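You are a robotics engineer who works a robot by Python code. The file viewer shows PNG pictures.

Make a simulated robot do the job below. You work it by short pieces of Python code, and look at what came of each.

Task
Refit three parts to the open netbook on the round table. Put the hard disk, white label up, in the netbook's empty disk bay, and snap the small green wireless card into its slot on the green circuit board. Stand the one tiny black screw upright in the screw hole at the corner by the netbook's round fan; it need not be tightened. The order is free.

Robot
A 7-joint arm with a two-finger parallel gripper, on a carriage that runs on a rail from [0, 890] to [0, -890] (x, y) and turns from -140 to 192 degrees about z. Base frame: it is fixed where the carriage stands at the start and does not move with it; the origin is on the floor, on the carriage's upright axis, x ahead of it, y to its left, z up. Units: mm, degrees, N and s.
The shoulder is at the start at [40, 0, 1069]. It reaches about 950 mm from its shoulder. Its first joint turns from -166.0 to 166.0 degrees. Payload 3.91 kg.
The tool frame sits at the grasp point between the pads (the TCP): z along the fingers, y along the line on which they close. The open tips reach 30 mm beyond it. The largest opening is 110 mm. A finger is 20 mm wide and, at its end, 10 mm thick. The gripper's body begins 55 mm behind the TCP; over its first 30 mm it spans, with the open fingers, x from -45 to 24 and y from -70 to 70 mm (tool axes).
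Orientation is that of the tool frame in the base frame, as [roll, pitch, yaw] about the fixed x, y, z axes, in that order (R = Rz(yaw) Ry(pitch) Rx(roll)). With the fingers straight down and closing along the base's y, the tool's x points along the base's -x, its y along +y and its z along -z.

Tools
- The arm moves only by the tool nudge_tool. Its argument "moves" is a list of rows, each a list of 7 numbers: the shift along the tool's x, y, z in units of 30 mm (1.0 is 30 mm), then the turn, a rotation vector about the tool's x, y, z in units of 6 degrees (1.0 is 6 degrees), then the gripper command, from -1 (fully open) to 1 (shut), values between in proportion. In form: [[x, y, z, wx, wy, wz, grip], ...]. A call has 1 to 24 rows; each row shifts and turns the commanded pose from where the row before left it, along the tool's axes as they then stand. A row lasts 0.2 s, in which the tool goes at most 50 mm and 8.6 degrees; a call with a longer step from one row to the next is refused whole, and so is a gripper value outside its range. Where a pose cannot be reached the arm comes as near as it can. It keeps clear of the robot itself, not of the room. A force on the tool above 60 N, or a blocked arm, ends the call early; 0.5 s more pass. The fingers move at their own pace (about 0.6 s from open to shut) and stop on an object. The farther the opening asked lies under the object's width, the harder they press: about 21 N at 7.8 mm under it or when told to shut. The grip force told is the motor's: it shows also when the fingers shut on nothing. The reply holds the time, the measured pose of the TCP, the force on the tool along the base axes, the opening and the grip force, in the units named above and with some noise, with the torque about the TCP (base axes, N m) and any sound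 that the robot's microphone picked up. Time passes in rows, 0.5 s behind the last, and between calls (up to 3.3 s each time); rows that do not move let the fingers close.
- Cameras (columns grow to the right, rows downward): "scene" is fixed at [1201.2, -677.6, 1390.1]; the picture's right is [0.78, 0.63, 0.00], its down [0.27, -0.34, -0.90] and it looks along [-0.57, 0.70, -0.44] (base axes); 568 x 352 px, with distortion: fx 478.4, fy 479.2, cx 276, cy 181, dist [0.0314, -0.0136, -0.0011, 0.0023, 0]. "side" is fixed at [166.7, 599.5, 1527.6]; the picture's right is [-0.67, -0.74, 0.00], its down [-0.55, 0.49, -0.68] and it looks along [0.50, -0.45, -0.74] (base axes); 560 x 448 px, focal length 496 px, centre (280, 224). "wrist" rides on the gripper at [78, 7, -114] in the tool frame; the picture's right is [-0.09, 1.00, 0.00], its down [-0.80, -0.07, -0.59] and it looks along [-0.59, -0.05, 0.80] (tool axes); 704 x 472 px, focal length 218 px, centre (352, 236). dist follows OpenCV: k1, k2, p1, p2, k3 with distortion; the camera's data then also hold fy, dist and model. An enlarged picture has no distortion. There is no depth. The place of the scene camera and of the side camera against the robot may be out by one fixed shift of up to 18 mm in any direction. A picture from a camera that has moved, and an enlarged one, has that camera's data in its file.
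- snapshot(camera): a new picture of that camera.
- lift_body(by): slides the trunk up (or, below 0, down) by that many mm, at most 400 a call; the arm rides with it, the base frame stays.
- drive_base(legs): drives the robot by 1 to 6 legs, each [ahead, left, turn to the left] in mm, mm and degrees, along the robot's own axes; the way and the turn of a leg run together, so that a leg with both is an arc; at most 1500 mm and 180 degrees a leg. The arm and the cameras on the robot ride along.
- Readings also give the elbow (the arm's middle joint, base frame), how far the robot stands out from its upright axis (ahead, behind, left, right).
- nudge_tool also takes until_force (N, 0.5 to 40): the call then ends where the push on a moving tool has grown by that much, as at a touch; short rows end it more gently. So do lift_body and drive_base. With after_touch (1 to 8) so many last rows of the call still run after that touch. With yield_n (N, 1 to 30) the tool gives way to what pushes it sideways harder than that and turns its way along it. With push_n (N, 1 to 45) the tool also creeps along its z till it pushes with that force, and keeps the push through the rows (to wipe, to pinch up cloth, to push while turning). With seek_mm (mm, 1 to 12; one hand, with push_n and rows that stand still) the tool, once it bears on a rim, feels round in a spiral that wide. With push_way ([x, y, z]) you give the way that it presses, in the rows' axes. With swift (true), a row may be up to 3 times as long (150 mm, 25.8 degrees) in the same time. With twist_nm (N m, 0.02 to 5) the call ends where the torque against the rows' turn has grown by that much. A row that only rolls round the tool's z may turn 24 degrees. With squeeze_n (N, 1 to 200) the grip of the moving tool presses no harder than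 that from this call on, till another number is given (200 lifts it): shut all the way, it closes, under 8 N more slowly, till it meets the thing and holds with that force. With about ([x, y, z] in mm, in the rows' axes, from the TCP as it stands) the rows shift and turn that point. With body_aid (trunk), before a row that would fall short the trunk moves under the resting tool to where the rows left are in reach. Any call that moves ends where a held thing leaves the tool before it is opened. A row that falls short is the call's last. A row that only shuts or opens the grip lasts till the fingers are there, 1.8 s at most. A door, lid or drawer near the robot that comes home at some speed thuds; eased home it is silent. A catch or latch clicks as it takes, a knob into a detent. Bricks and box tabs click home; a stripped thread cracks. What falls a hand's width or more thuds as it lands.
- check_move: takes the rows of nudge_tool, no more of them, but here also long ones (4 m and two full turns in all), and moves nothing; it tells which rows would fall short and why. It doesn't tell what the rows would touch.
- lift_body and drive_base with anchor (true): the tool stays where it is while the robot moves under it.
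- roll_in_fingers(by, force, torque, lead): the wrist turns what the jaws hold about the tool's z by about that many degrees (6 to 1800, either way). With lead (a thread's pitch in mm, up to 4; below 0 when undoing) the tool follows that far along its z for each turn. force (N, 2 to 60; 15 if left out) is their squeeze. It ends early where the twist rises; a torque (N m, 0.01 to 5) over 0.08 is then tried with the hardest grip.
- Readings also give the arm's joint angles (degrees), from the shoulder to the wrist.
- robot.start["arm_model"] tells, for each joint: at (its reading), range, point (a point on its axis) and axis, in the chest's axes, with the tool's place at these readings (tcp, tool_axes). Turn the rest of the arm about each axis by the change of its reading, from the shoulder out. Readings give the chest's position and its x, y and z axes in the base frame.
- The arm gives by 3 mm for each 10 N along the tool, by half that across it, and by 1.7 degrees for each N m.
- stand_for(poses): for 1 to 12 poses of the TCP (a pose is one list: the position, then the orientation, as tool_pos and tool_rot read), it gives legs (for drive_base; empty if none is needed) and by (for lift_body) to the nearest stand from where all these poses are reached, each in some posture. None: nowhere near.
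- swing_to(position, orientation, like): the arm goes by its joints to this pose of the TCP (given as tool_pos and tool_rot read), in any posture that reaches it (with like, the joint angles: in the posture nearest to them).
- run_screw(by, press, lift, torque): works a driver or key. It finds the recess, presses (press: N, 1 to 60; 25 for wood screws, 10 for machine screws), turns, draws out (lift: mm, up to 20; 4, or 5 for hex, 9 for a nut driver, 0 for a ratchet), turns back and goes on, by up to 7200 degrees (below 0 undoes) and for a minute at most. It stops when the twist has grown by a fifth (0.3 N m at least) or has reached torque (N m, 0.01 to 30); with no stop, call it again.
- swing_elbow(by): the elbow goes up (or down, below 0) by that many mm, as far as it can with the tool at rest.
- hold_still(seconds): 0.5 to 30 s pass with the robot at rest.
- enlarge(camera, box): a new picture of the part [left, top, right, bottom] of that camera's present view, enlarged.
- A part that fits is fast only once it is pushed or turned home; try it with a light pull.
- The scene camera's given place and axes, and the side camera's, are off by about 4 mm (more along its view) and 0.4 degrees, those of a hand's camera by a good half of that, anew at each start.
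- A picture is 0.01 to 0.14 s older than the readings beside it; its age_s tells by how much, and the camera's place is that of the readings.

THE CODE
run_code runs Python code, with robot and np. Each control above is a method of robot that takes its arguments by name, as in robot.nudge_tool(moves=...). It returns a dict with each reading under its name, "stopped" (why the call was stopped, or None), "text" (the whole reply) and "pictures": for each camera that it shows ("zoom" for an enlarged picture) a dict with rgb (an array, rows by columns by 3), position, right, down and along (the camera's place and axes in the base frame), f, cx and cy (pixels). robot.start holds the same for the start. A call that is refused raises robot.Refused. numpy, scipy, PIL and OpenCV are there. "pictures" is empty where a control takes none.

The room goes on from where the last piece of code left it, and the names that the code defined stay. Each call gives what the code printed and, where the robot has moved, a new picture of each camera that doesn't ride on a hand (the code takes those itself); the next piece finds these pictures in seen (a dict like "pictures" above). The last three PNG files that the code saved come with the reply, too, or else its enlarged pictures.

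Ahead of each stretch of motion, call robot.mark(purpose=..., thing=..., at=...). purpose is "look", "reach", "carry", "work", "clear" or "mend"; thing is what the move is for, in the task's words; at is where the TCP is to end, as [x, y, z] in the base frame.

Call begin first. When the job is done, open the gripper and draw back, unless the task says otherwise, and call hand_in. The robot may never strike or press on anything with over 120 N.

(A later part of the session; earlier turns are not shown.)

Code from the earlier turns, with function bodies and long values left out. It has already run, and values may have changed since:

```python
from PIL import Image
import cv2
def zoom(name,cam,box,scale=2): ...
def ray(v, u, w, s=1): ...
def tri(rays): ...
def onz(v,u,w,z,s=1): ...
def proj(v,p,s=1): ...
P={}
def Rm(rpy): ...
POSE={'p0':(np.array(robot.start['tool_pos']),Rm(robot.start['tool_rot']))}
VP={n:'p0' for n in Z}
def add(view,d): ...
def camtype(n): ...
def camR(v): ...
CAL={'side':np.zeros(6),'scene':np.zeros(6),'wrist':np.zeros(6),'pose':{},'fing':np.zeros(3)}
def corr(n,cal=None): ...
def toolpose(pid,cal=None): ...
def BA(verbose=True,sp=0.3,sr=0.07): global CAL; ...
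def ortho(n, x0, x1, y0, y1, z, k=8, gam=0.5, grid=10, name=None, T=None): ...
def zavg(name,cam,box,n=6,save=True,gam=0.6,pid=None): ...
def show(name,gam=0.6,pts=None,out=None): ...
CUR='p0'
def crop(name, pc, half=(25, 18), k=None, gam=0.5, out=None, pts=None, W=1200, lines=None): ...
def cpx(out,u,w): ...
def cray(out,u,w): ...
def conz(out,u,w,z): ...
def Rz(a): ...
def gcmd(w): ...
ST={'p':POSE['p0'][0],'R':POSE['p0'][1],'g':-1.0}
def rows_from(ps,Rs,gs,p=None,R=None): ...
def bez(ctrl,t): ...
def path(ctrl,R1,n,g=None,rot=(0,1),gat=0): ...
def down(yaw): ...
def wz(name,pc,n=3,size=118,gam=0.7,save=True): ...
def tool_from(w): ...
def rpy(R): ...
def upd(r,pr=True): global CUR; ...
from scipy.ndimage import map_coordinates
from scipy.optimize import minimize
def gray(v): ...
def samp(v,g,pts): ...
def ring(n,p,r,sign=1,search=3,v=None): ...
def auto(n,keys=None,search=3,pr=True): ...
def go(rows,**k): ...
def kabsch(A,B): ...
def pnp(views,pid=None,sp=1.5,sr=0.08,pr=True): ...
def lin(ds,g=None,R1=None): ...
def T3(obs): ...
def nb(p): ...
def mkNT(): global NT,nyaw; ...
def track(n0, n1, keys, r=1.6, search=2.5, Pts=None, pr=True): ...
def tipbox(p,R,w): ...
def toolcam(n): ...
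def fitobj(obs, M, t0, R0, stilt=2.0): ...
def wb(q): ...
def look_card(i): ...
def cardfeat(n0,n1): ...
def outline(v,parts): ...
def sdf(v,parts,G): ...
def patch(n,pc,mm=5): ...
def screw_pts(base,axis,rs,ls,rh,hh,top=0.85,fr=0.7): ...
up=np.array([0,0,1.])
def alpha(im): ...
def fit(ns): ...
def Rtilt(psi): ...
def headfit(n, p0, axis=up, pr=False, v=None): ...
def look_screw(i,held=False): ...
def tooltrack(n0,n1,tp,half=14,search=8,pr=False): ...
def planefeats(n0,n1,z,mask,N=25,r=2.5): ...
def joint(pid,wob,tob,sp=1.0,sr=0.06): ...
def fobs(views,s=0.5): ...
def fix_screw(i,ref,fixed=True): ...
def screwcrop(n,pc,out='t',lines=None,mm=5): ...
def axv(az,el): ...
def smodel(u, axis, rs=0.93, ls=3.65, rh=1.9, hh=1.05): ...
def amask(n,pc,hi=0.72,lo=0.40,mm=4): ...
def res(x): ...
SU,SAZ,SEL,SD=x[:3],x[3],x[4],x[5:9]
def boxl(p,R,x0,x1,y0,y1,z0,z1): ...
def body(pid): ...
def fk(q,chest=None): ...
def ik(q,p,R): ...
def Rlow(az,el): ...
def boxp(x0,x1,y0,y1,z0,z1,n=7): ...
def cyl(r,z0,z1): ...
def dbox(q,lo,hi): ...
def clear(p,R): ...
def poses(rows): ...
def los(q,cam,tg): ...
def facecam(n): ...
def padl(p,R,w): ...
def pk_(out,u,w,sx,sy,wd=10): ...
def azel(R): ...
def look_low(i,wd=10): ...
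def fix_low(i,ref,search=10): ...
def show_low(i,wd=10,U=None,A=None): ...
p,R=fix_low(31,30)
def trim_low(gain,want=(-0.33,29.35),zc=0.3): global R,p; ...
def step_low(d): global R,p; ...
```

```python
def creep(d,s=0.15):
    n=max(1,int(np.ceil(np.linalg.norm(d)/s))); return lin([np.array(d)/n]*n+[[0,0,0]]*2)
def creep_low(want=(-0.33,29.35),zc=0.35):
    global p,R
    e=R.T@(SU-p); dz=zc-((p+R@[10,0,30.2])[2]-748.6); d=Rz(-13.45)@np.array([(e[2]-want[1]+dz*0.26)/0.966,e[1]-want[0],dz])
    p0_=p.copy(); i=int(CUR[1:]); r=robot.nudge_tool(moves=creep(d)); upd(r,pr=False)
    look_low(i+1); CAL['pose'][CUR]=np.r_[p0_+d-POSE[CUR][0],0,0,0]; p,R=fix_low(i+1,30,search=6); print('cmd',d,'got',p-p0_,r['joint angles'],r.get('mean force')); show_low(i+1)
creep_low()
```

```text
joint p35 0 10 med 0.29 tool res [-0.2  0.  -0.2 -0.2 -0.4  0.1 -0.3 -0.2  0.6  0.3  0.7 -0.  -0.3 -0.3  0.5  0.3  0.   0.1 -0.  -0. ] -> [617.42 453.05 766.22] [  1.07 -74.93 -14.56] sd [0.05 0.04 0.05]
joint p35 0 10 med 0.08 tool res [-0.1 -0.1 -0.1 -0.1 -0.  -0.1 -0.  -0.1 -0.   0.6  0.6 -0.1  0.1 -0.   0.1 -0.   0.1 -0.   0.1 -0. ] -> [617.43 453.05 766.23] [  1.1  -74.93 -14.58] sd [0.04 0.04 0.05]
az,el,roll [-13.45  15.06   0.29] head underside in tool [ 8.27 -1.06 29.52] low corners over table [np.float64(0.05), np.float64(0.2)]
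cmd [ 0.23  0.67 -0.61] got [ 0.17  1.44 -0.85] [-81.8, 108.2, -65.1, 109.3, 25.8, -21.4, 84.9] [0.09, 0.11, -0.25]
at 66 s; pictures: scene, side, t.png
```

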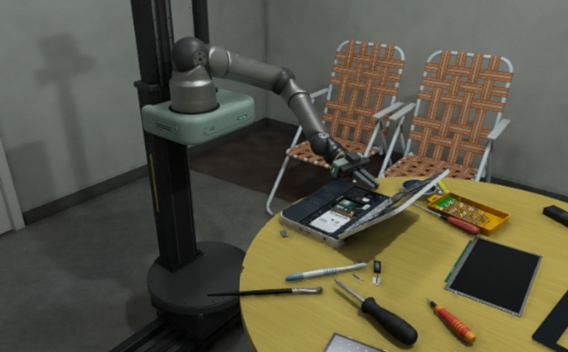

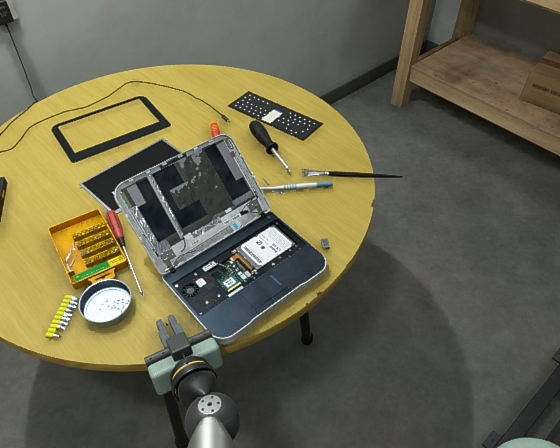

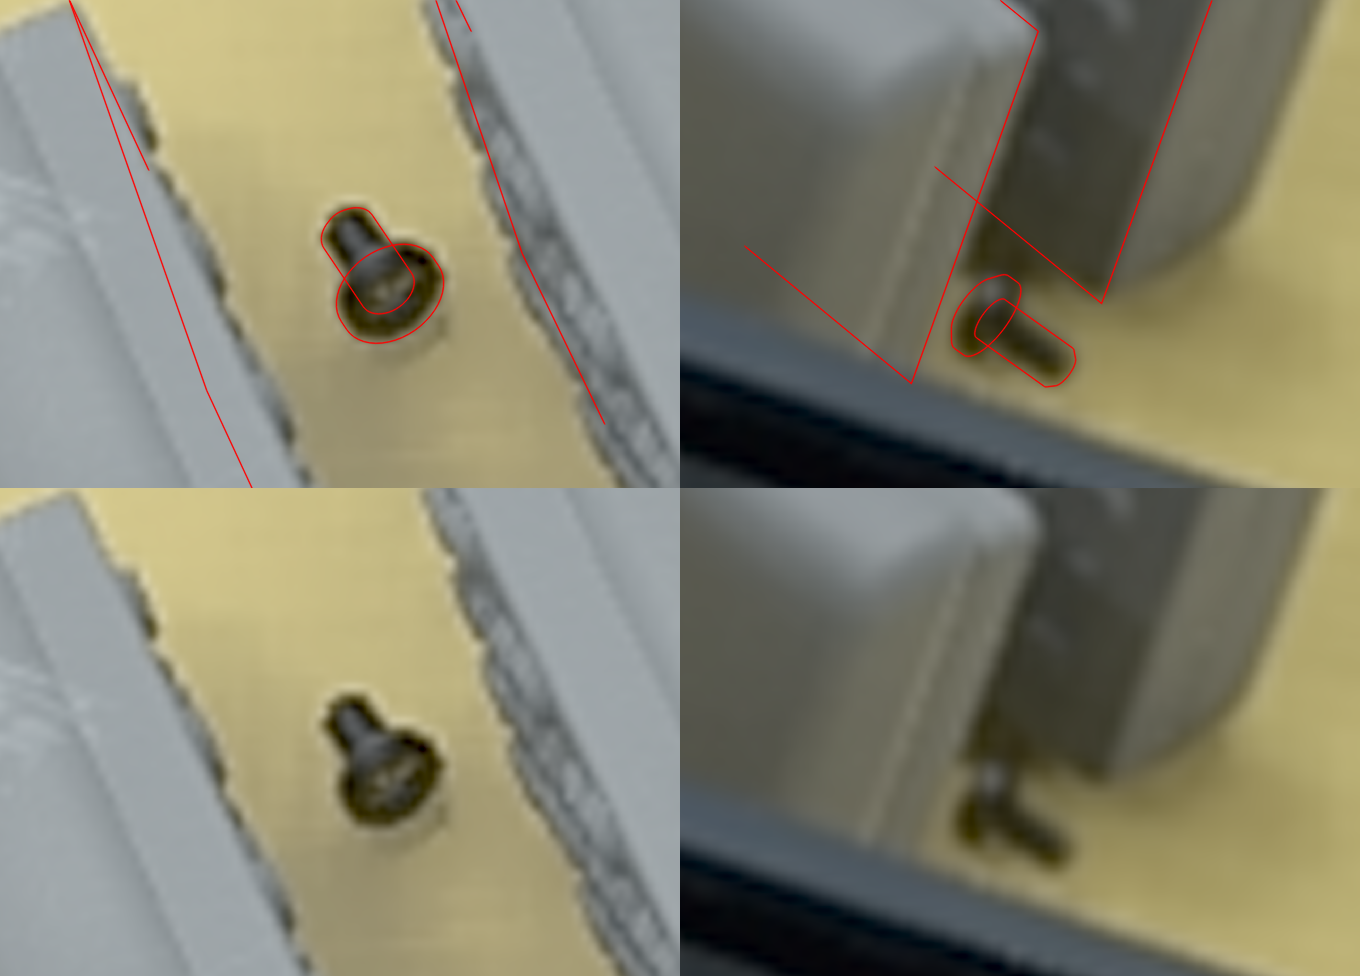

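```python
import io,contextlib
def tiny_low(want=(-0.35,29.4),zc=0.25,s=0.17):
    global p,R
    e=R.T@(SU-p); dz=zc-((p+R@[10,0,30.2])[2]-748.6); d=Rz(-13.45)@np.array([(e[2]-want[1]+dz*0.26)/0.966,e[1]-want[0],dz]); d*=min(1,s/np.linalg.norm(d))
    p0_=p.copy(); i=int(CUR[1:]); r=robot.nudge_tool(moves=lin([d,[0,0,0]])); upd(r,pr=False)
    look_low(i+1); CAL['pose'][CUR]=np.r_[p0_+d-POSE[CUR][0],0,0,0]
    with contextlib.redirect_stdout(io.StringIO()): p,R=fix_low(i+1,30,search=6)
    e=R.T@(SU-p); h=(p+R@[10,0,30.2])[2]-748.6; print(CUR,'cmd',d,'got',p-p0_,'read-true',POSE[CUR][0]-p,'e',e,round(h,2)); return e,h
for k in range(5):
    e,h=tiny_low()
    if -0.6<e[1]<-0.05 and 29.1<e[2]<29.6 and h<0.6: break
show_low(int(CUR[1:]))
```

```text
p36 cmd [-0.   -0.17  0.03] got [-0.01 -0.    0.  ] read-true [-0.52 -0.41  0.87] e [ 8.27 -1.05 29.53] 0.12
p37 cmd [-0.   -0.17  0.03] got [-0.03 -0.01  0.02] read-true [-0.49 -0.4   0.86] e [ 8.27 -1.02 29.56] 0.13
p38 cmd [ 0.01 -0.17  0.03] got [-0.08 -0.86 -0.03] read-true [ 0.8  -0.39  0.41] e [ 8.27 -0.18 29.44] 0.1
at 68 s; pictures: scene, side, t.png
```

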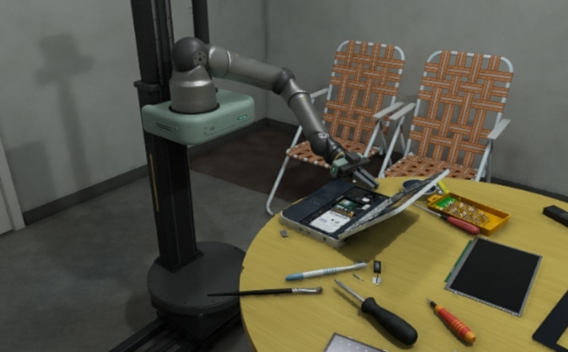

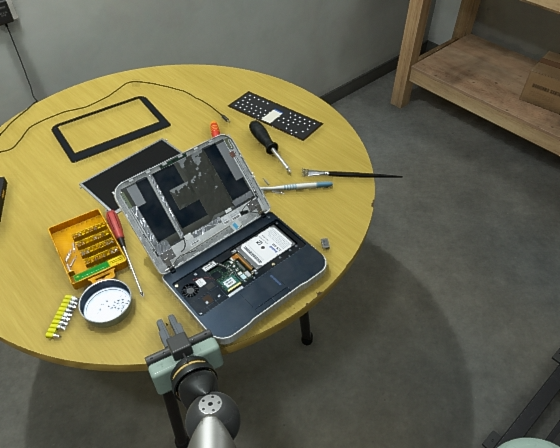

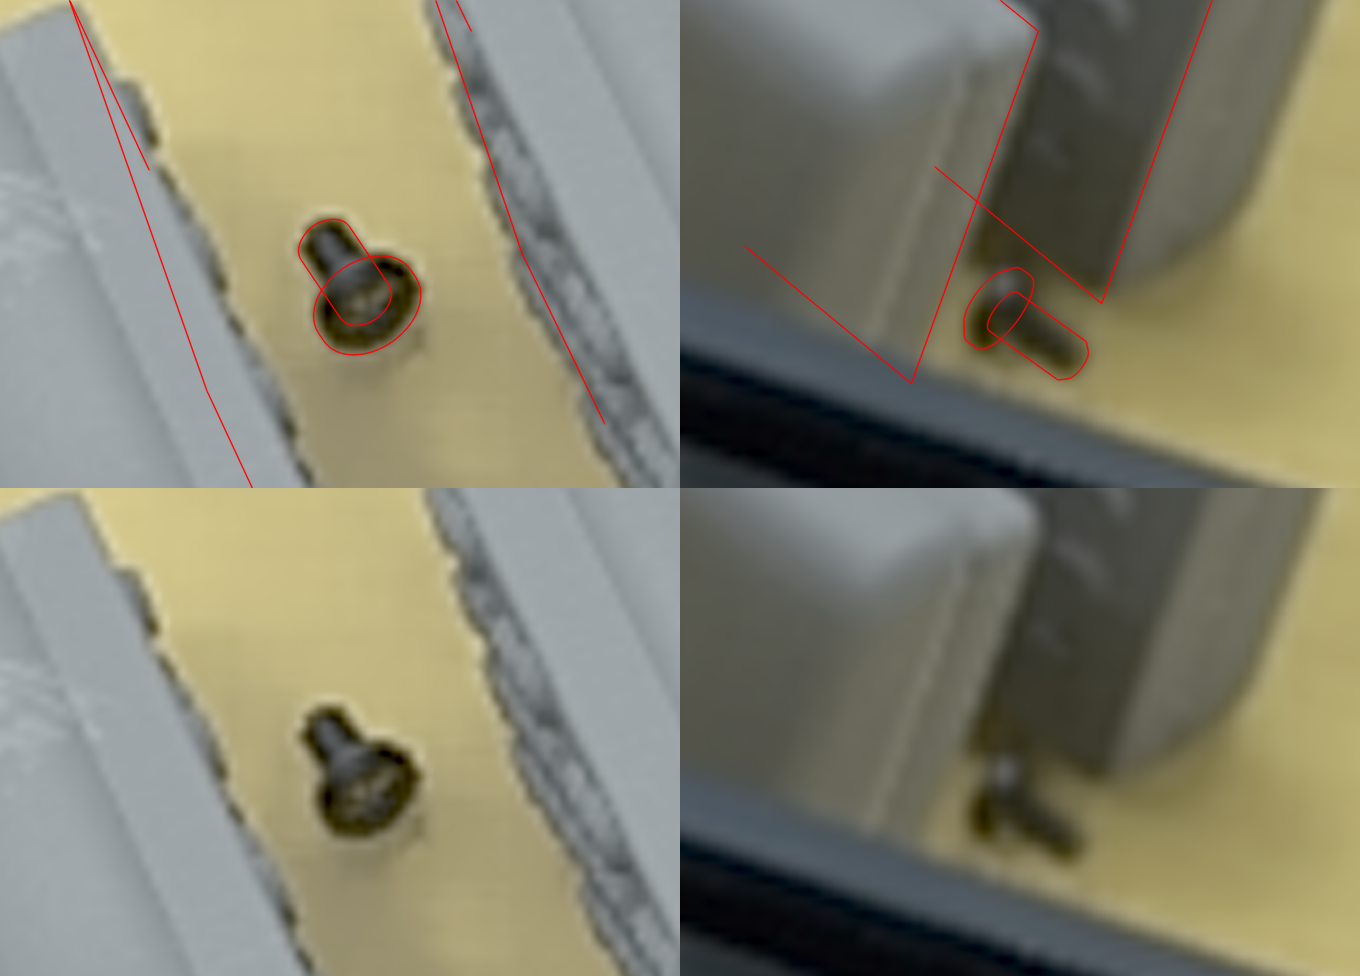

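```python
g=gcmd(2.8)
go([[0,0,0,0,0,0,g]]*2,squeeze_n=4)
look_low(39); CAL['pose'][CUR]=np.r_[p-POSE[CUR][0],0,0,0]
tob=[tooltrack('s30_f','s39_f',tp,half=9,search=5) for tp in [(-25.2,45.7,-65),(-25.2,25.1,-65),(-25.2,-25.1,-65),(-25.2,-45.7,-65)]]
print([proj(corr(n),toolpose(CUR)[0]+toolpose(CUR)[1]@tp,2)-uv for n,tp,uv in tob])
show_low(39,wd=ST['r']['grip_width']); show('s39_f')
```

```text
p39 clock: 68.8 | tool_pos: [616.6, 452.7, 768.0] | tool_rot: [179.1, 75.1, 165.5] | wrist_force: [-0.3, -0.5, 0.1] | mean force: [-0.24, 0.08, 0.09] | wrist_torque: [-0.01, -0.02, -0.01] | grip_width: 3.9 | grasp_force: 0.1 | joint angles: [-81.7, 108.2, -65.0, 109.4, 25.8, -21.5, 84.9] | joints allow a turn about the tool's z of: [250.0, -20.0] | trunk travel left (down, up): [-514.0, 76.0]
  from cam [618.11 451.89 766.63] [  1.13 -74.92 -14.56] stopped: None
[array([ 1.67, -0.67]), array([ 1.67, -1.  ]), array([ 1.67, -1.  ]), array([ 1.67, -1.  ])]
at 69 s; pictures: scene, side, t.png, s39_f.png
```

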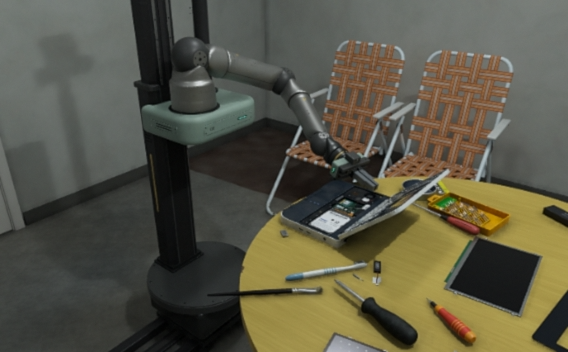

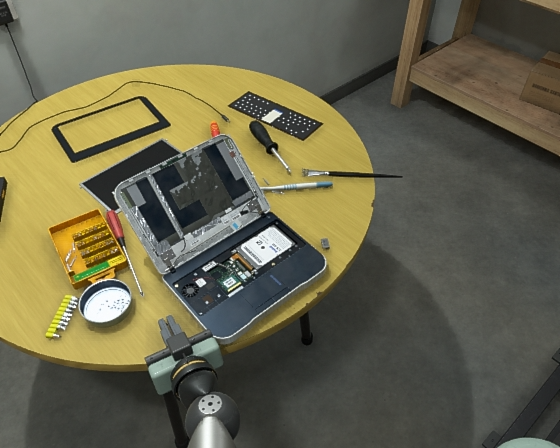

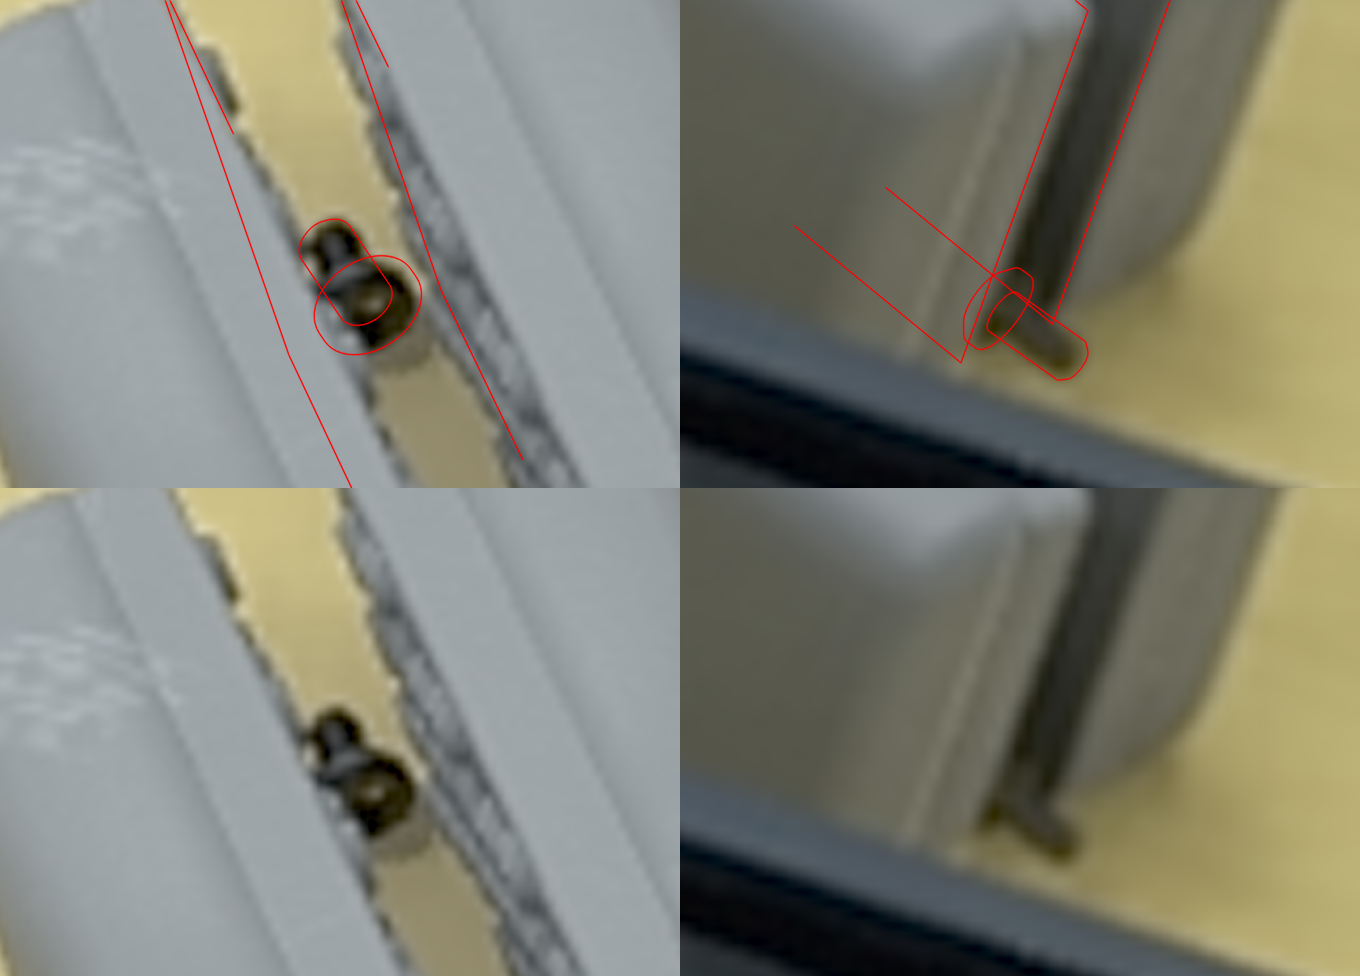

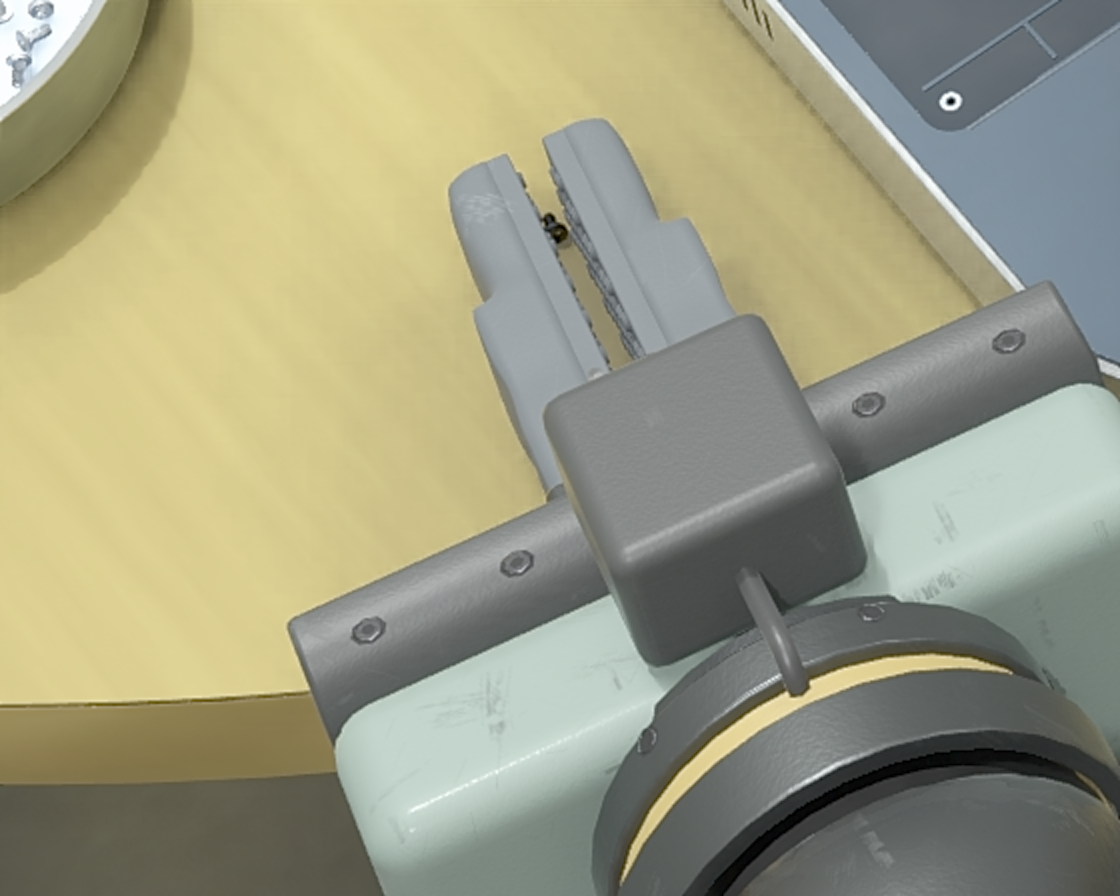

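```python
upd(robot.hold_still(seconds=0.8))
def relook(i):
    look_low(i); CAL['pose'][CUR]=np.r_[p-POSE[CUR][0],0,0,0]
    tob=[tooltrack('s30_f','s%d_f'%i,tp,half=9,search=5) for tp in [(-25.2,45.7,-65),(-25.2,-45.7,-65)]]
    print([proj(corr(n),toolpose(CUR)[0]+toolpose(CUR)[1]@tp,2)-uv for n,tp,uv in tob])
    show_low(i,wd=ST['r']['grip_width'])
relook(40)
```

```text
p40 clock: 69.6 | tool_pos: [616.6, 452.7, 768.0] | tool_rot: [179.1, 75.1, 165.5] | wrist_force: [-1.4, 0.0, 0.4] | mean force: [0.03, -0.02, 0.06] | wrist_torque: [0.01, 0.0, -0.02] | grip_width: 3.9 | grasp_force: 0.0 | joint angles: [-81.7, 108.2, -65.0, 109.4, 25.8, -21.5, 84.9] | trunk travel left (down, up): [-514.0, 76.0]
  from cam [618.11 451.89 766.63] [  1.13 -74.92 -14.56] stopped: None
[array([ 1.67, -0.67]), array([ 1.33, -0.67])]
at 70 s; pictures: scene, side, t.png
```

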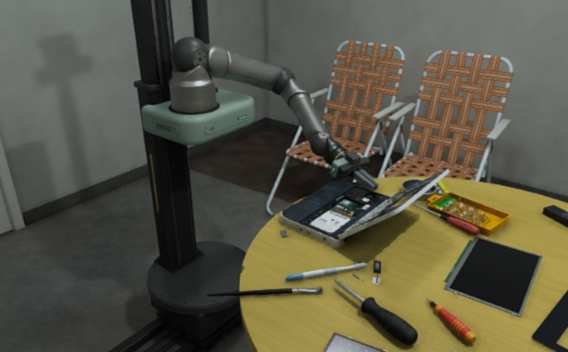

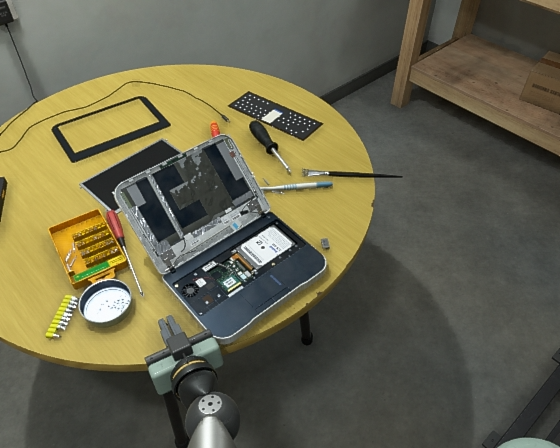

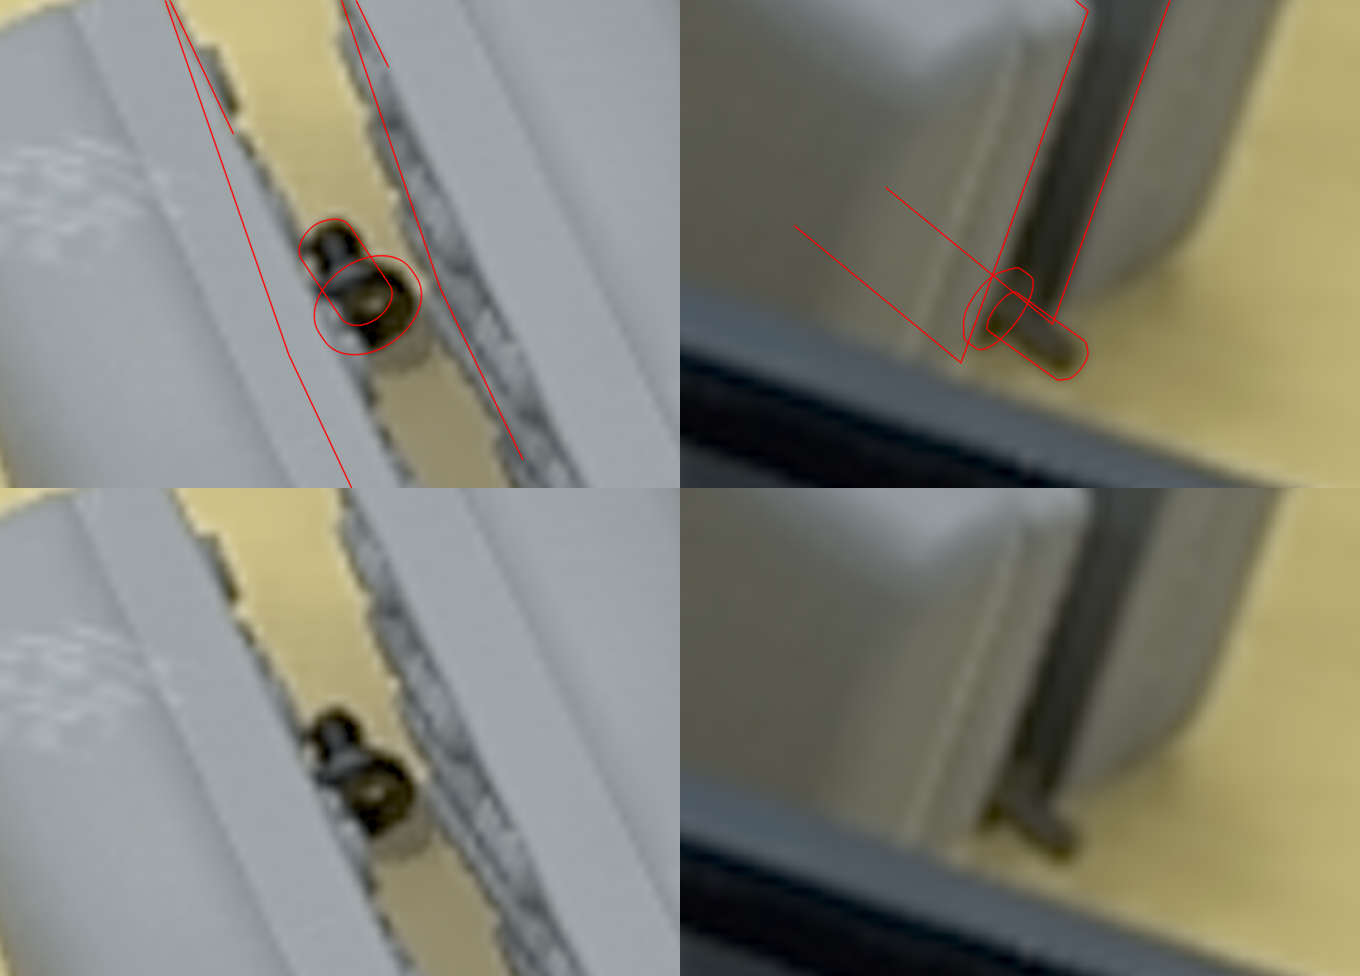

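```python
go([[0,0,0,0,0,0,gcmd(7.1)]]+[[0,0,0,0,0,0,gcmd(2.7)]]*2,squeeze_n=9)
relook(41)
```

```text
p41 clock: 70.6 | tool_pos: [616.6, 452.7, 768.0] | tool_rot: [179.1, 75.1, 165.5] | wrist_force: [-0.4, 0.8, -0.4] | mean force: [-0.1, 0.15, 0.22] | wrist_torque: [-0.01, 0.0, -0.03] | grip_width: 3.5 | grasp_force: 2.3 | joint angles: [-81.7, 108.2, -65.0, 109.4, 25.8, -21.5, 84.9] | joints allow a turn about the tool's z of: [250.0, -20.0] | trunk travel left (down, up): [-514.0, 76.0]
  from cam [618.11 451.89 766.63] [  1.13 -74.92 -14.56] stopped: None
[array([ 1.67, -0.67]), array([ 1.67, -1.  ])]
at 71 s; pictures: scene, side, t.png
```

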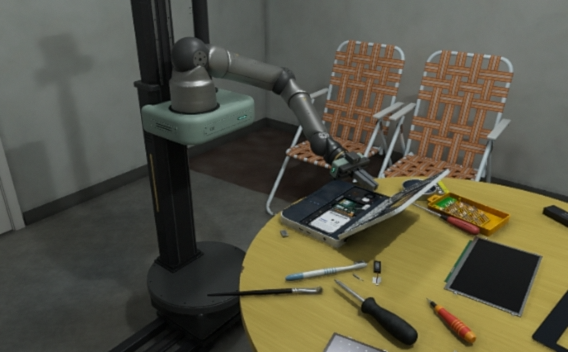

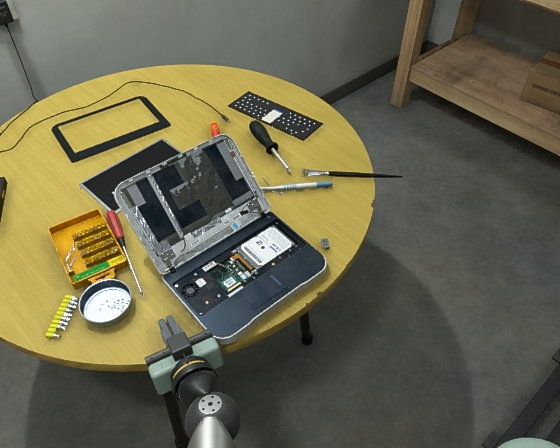

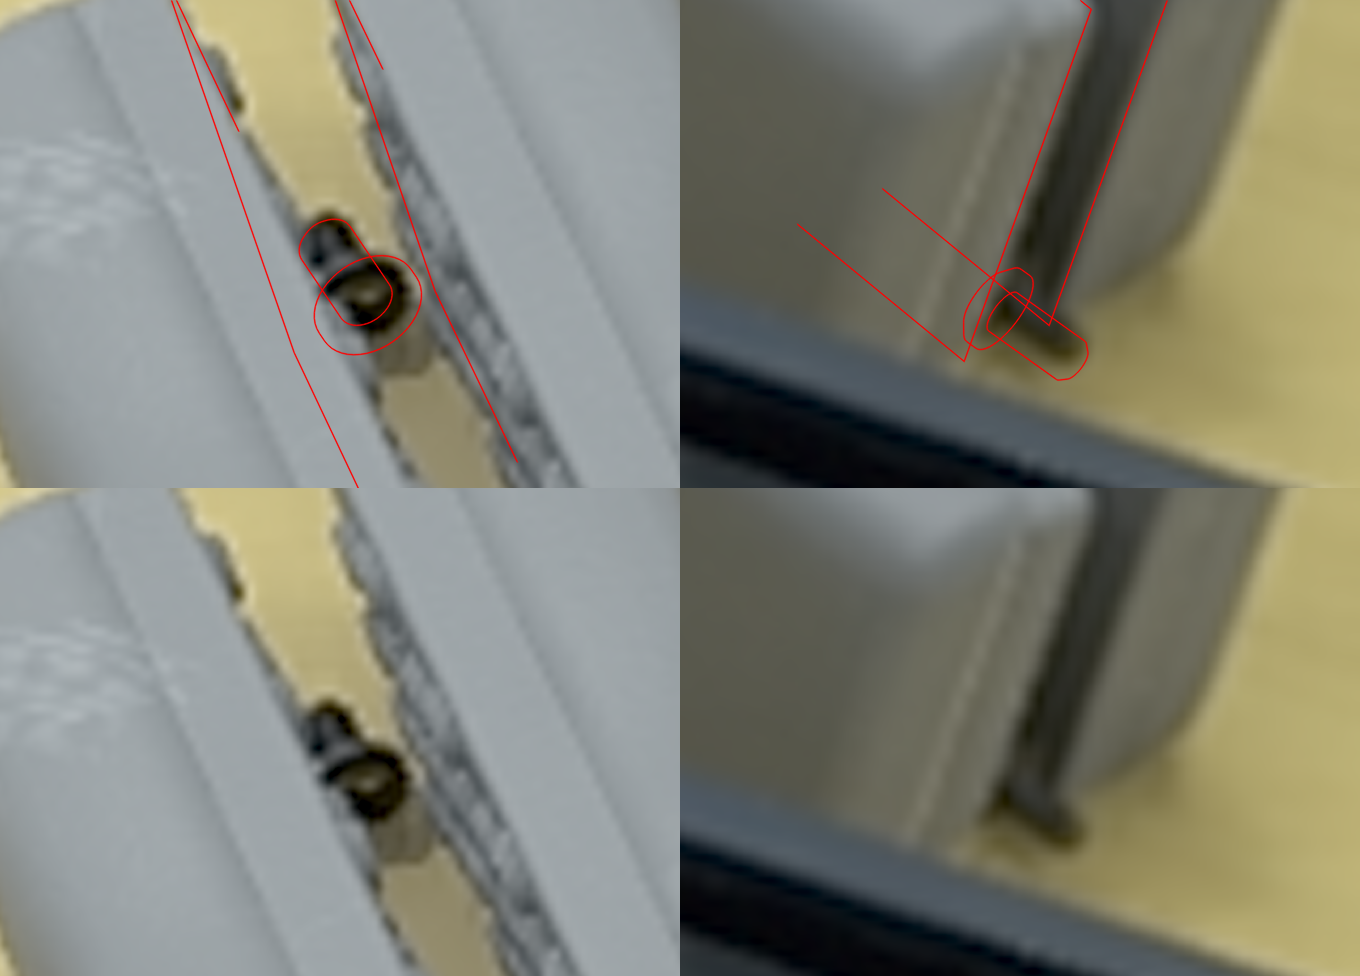

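```python
ST['p'],ST['R']=toolpose(CUR)
robot.mark(purpose='carry',thing='tiny black screw',at=[688,383,802])
go(path([ST['p']+[0,1,18],ST['p']+[8,-1,42]],ST['R'],7)+[[0,0,0,0,0,0,ST['g']]]*2)
zavg('w42_s','wrist',[290,160,408,239],n=6,gam=0.6); zavg('c42_g','scene',[315,140,410,199],n=16,save=False); zavg('s42_f','side',[115,290,210,366],n=10,save=False)
p,R=toolpose(CUR)
for it in range(2): p,R=joint(CUR,[],[tooltrack('s28_f','s42_f',tp,half=9,search=8) for tp in [(-25.2,45.7,-65),(-25.2,25.1,-65),(-25.2,-25.1,-65),(-25.2,-45.7,-65)]]+[tooltrack('c28_g','c42_g',tp,half=9,search=8) for tp in [(-25.2,-45.7,-65),(0,-55,-88),(-20,-52,-56),(0,-52,-60)]],sr=0.1)
show_low(42,wd=3.5,U=p+R@[7.9,0,29.45],A=-R[:,2])
```

```text
p42 clock: 72.5 | tool_pos: [624.3, 451.6, 808.6] | tool_rot: [179.1, 75.0, 165.5] | wrist_force: [-0.8, 0.2, 0.1] | mean force: [0.14, -0.2, -0.26] | wrist_torque: [0.02, 0.01, 0.01] | grip_width: 3.6 | grasp_force: 3.0 | joint angles: [-80.1, 102.3, -66.9, 112.2, 19.7, -23.5, 84.8] | joints allow a turn about the tool's z of: [260.0, -50.0] | trunk travel left (down, up): [-514.0, 76.0]
  from cam [626.66 452.   809.52] [  1.1  -74.83 -14.57] stopped: None
joint p42 0 8 med 0.27 tool res [-0.2  0.1 -0.1 -0.   0.1 -0.3  0.3  0.2 -0.1 -0.1 -0.1 -0.7  1.2  1.2 -0.4 -0.3] -> [624.88 451.7  807.67] [  1.16 -74.9  -14.62] sd [0.08 0.12 0.15]
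joint p42 0 8 med 0.28 tool res [-0.1 -0.1  0.5 -0.2 -0.3  0.2  0.3  0.1  0.2  0.1  0.1 -0.6  0.9  0.8 -0.5 -0.6] -> [624.88 451.74 807.64] [  1.12 -74.89 -14.57] sd [0.08 0.12 0.15]
at 73 s; pictures: scene, side, w42_s.png, t.png
```

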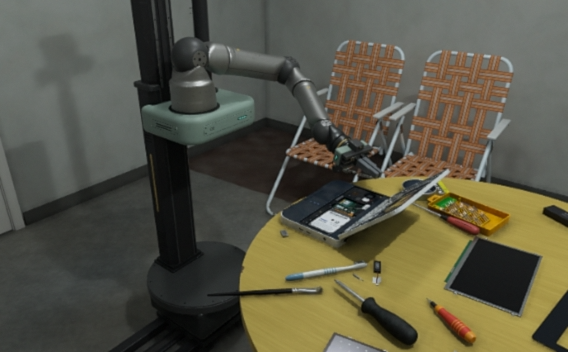

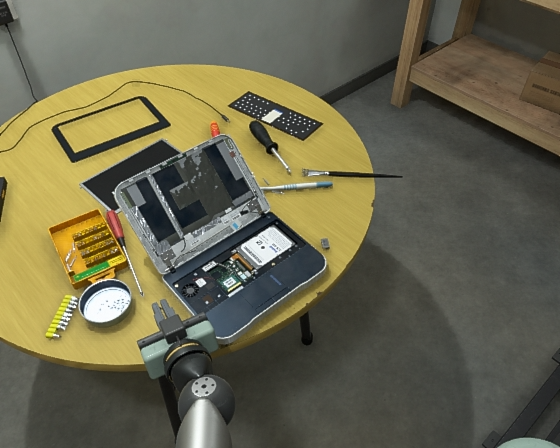

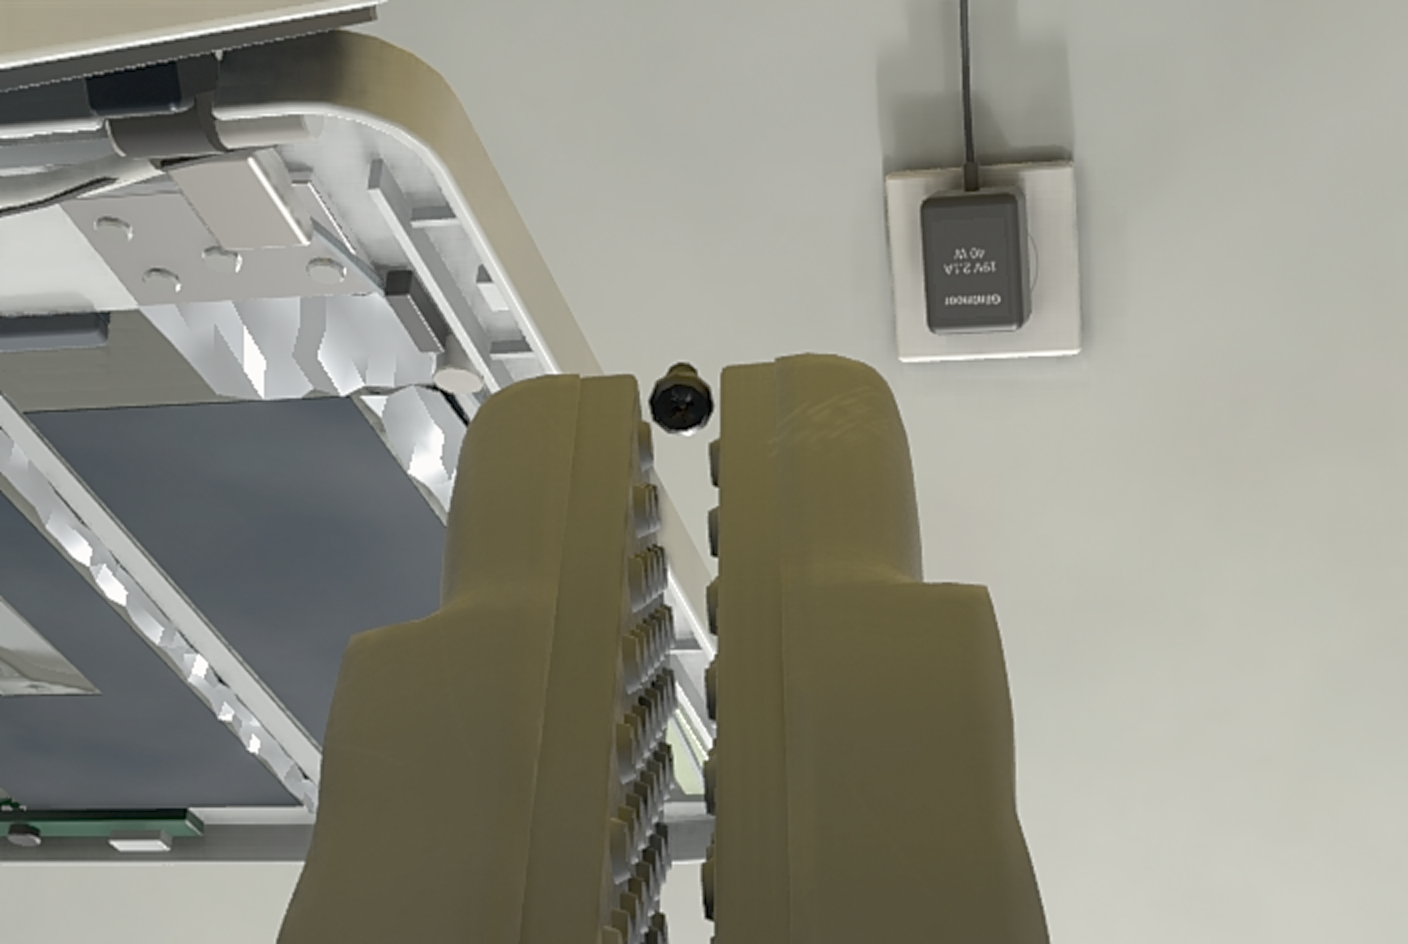

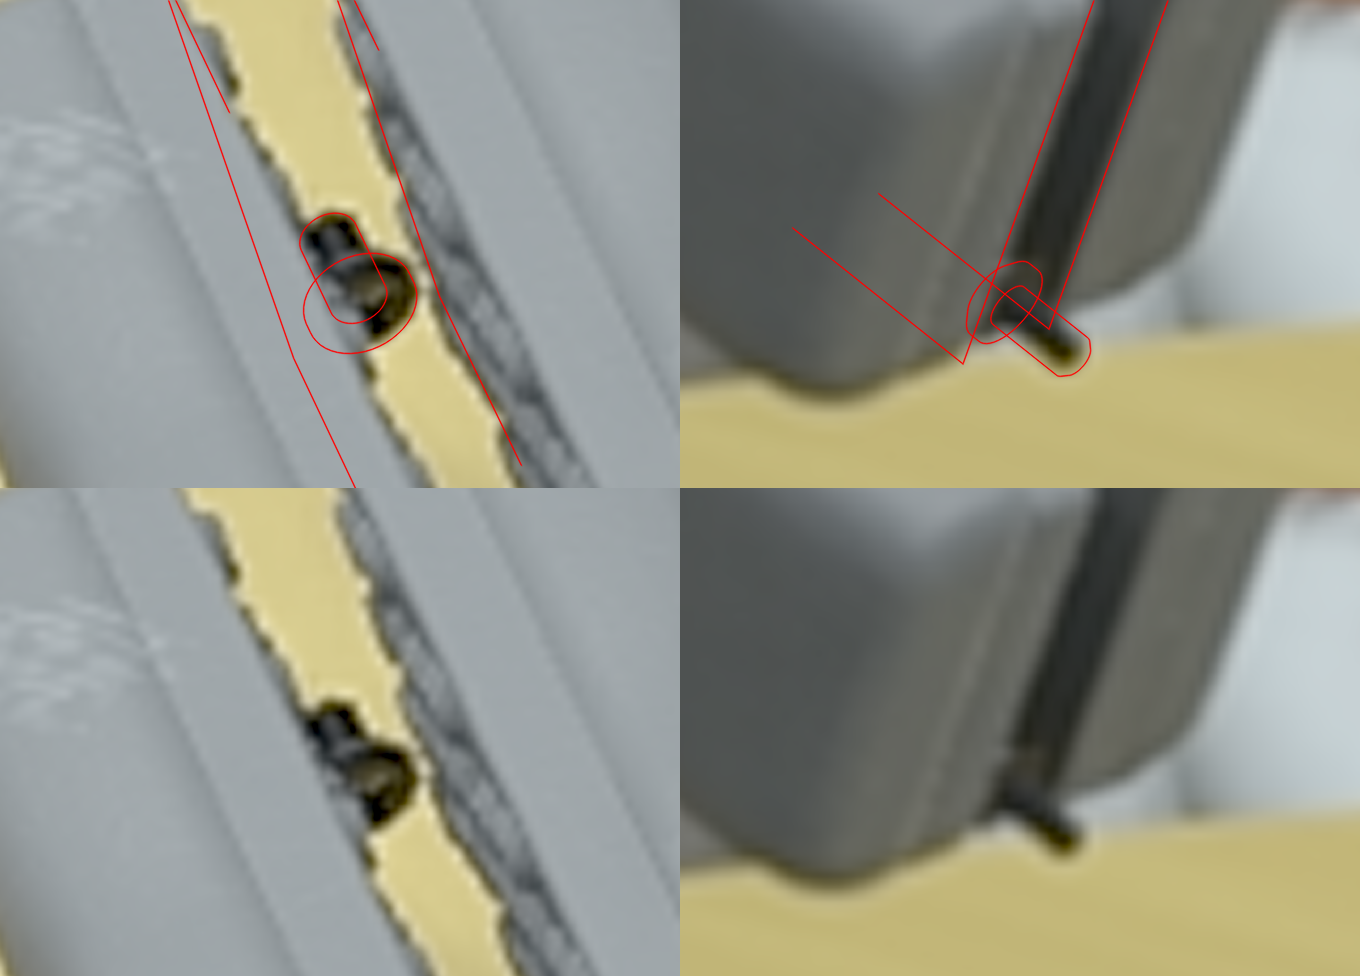

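```python
SDM=(0.97,3.95,1.88,0.9)
def sax(a,b): v=-np.array([np.tan(np.radians(a)),np.tan(np.radians(b)),1.]); return v/np.linalg.norm(v)
def edgepts(v,parts):
    H=[];N=[];W=[]
    for i,q in enumerate(parts):
        uv=proj(v,q); h=uv[cv2.convexHull(uv.astype(np.float32),returnPoints=False)[:,0]]; h=np.vstack([h,h[:1]])
        s=np.r_[0,np.cumsum(np.linalg.norm(np.diff(h,axis=0),axis=1))]; t=np.arange(0,s[-1],0.7); h=np.stack([np.interp(t,s,h[:,0]),np.interp(t,s,h[:,1])],1)
        e=np.roll(h,-1,0)-np.roll(h,1,0); nr=np.stack([e[:,1],-e[:,0]],1); nr/=np.linalg.norm(nr,axis=1)[:,None]; nr*=np.sign(((h-h.mean(0))*nr).sum(1))[:,None]
        w=np.clip(sdf(v,[parts[1-i]],h)-0.5,0,1); H.append(h);N.append(nr);W.append(w/max(w.sum(),1e-6)*(0.35 if i==0 else 0.65))
    return np.vstack(H),np.vstack(N),np.concatenate(W)
def heldfit(n,x0=(7.6,0,0,0),z=29.45,pr=True):
    v=toolcam(n); g=gray(v); S=lambda a: map_coordinates(g,[a[:,1]-.5,a[:,0]-.5],order=1,mode='nearest')
    def sc(x):
        h,nr,w=edgepts(v,smodel(np.array([x[0],x[1],z]),sax(x[2],x[3]),*SDM)); d=S(h+nr*0.9)-S(h-nr*0.9); return -(np.sign(d)*np.abs(d)**0.8*w).sum()
    x0=np.array(x0,float); o=min((minimize(sc,x0+dx,method='Nelder-Mead',options=dict(initial_simplex=np.vstack([x0+dx,x0+dx+np.diag([0.15,0.15,3,3])]),xatol=0.01,fatol=1e-5)) for dx in ([0,0,0,0],[0,0,-4,0],[0,0,4,0])),key=lambda o:o.fun)
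    U=np.array([o.x[0],o.x[1],z]); A=sax(*o.x[2:]); 
    if pr: print('held',n,o.x,round(-o.fun,3),'tip',U-A*SDM[1])
    return U,A,o.x
def heldshow(n,U,A,name='t',mm=4.5):
    p,R=toolpose(VP[n]); c=p+R@(U-A*1.5)
    Image.fromarray(np.hstack([screwcrop(n,c,out=name,mm=mm,lines=outline(corr(n),smodel(p+R@U,R@A,*SDM))),screwcrop(n,c,out=name,mm=mm)])).save(name+'.png')
# reference: the upright screw on the table, whose lean against the hand is known
pp,RR=toolpose('p25'); a_=RR.T@-up; print('truth p25',RR.T@(P['hm']-up*0.4-pp),np.degrees(np.arctan(a_[:2]/a_[2]))); heldfit('w25_s',(7,0,0,-5),z=30.5)
pp,RR=toolpose('p23'); heldfit('w23_s',(6.5,-0.4,0,-5),z=29.55); heldfit('w21_s',(7.1,0,0,-5),z=31.7)
U,A,hx=heldfit('w42_s'); heldshow('w42_s',U,A)
RH=Rtilt(3); tip=U-A*SDM[1]; hv=P['hole']+[0,0,9]-RH@tip; print(hv)
rows=path([[635,445,840],[675,400,850],hv+[0,0,22],hv],RH,22,rot=(0,0.9))
q=np.array(ST['r']['joint angles'])
for i,(pp,RR) in enumerate(poses(rows)):
    q=ik(q,pp,RR)
    if i%3==0: print(i,pp,q,min(min(v) for v in clear(pp,RR).values()))
print(np.linalg.norm(np.array(rows)[:,3:6],axis=1).max()*6,robot.check_move(moves=rows)['text'])
```

```text
truth p25 [ 6.97  0.04 30.51] [-0.03 -5.21]
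held w25_s [ 6.85  0.05  1.77 -5.68] 0.291 tip [ 6.97 -0.34 34.43]
held w23_s [ 6.38 -0.42  1.68 -5.05] 0.286 tip [ 6.49 -0.77 33.48]
held w21_s [ 6.97  0.02  1.79 -5.4 ] 0.283 tip [ 7.09 -0.36 35.63]
held w42_s [ 7.93  0.04 -2.87 -0.2 ] 0.499 tip [ 7.74  0.02 33.4 ]
[688.4  383.44 809.67]
0 [625.1  451.59 808.31] [-79.67 101.62 -66.66 112.09  19.34 -23.14  84.9 ] 27.8
3 [628.88 448.49 816.67] [-75.84  91.97 -64.14 111.3   14.17 -18.95  85.4 ] 33.3
6 [638.8  438.81 828.32] [-66.79  76.01 -57.47 107.78   7.22  -8.77  85.69] 33.2
9 [653.57 423.14 836.33] [-51.58  61.51 -44.75 100.26   4.28   6.97  84.92] 32.7
12 [669.71 405.18 837.19] [-34.    55.66 -30.31  89.54   9.19  24.77  82.88] 31.1
15 [682.78 390.13 828.92] [-21.13  57.6  -21.53  78.28  17.54  40.65  82.9 ] 24.5
18 [687.99 383.94 815.69] [-16.15  60.55 -18.55  72.74  21.6   47.04  84.04] 13.1
21 [688.4  383.44 809.67] [-16.    61.2  -18.41  72.48  21.72  46.64  83.95] 7.0
7.724444351833581 every row is in reach
at 73 s; pictures: scene, side, t.png
```

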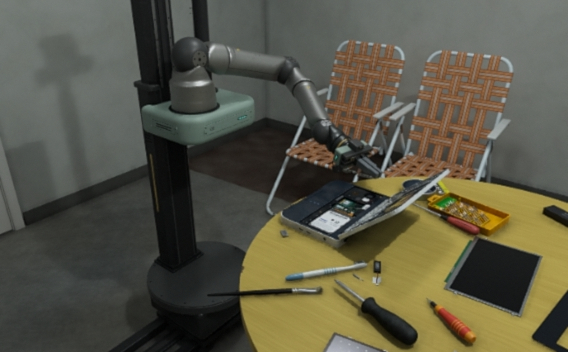

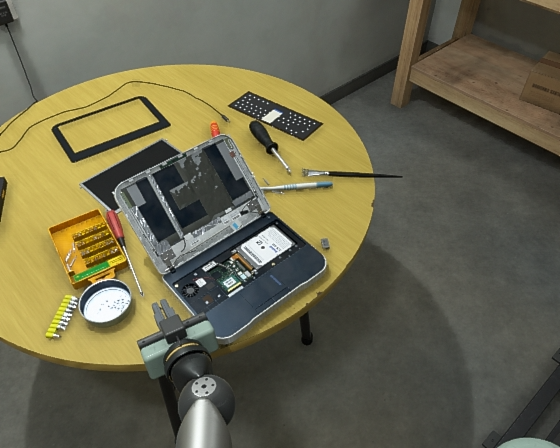

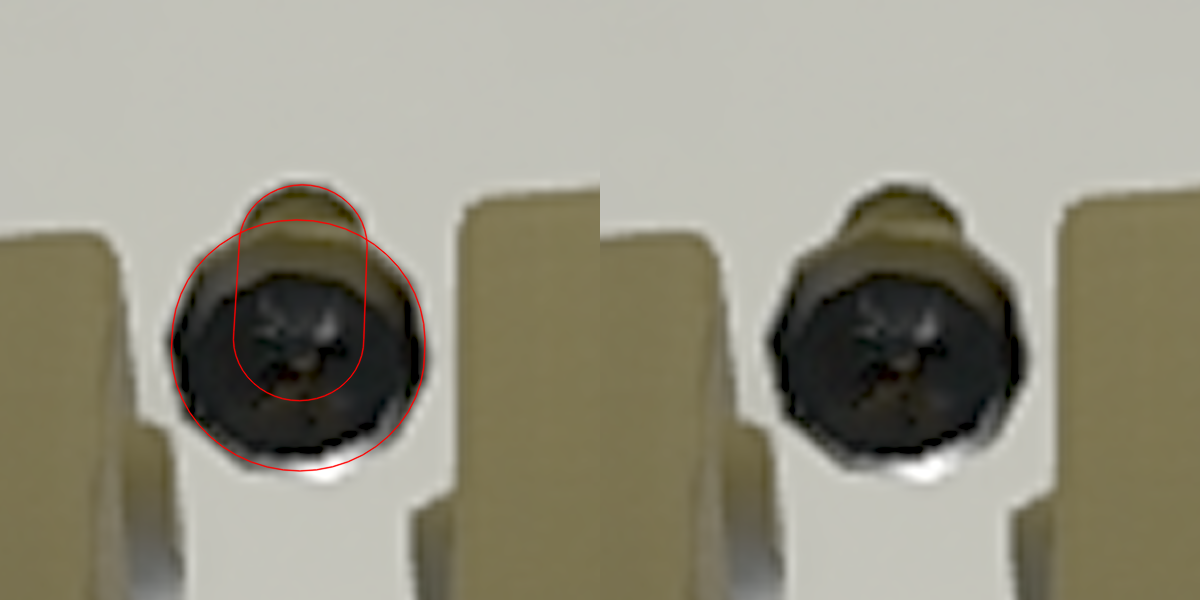

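```python
hv=P['hole']+[0,0,7]-RH@tip
rows=path([[635,445,840],[675,400,850],hv+[0,0,22],hv],RH,22,rot=(0,0.9))
go(rows+[[0,0,0,0,0,0,ST['g']]]*2)
zavg('w43_s','wrist',[290,160,408,239],n=6,gam=0.6); zavg('w43_a','wrist',[190,130,470,318],n=3,gam=0.6); zavg('c43_g','scene',[325,160,420,219],n=10,save=False); zavg('s43_g','side',[140,240,235,316],n=5,save=False)
Image.fromarray(np.hstack([crop(n,P['hole']+[0,0,8],(90,90),gam=0.6,W=680,out='t') for n in ['c43_g','s43_g']])).save('t.png')
```

```text
p43 clock: 77.4 | tool_pos: [688.9, 383.8, 810.6] | tool_rot: [176.9, 0.2, 88.5] | wrist_force: [0.3, -1.0, 0.0] | mean force: [0.61, 0.32, -0.13] | wrist_torque: [0.0, -0.02, 0.02] | grip_width: 3.6 | grasp_force: 3.1 | joint angles: [-17.7, 61.7, -21.0, 72.3, 24.3, 47.3, 82.5] | joints allow a turn about the tool's z of: [110.0, -300.0] | trunk travel left (down, up): [-514.0, 76.0]
  from cam [687.04 382.08 810.09] [  3.    -0.28 -91.55] stopped: None
at 77 s; pictures: scene, side, w43_s.png, w43_a.png, t.png
```

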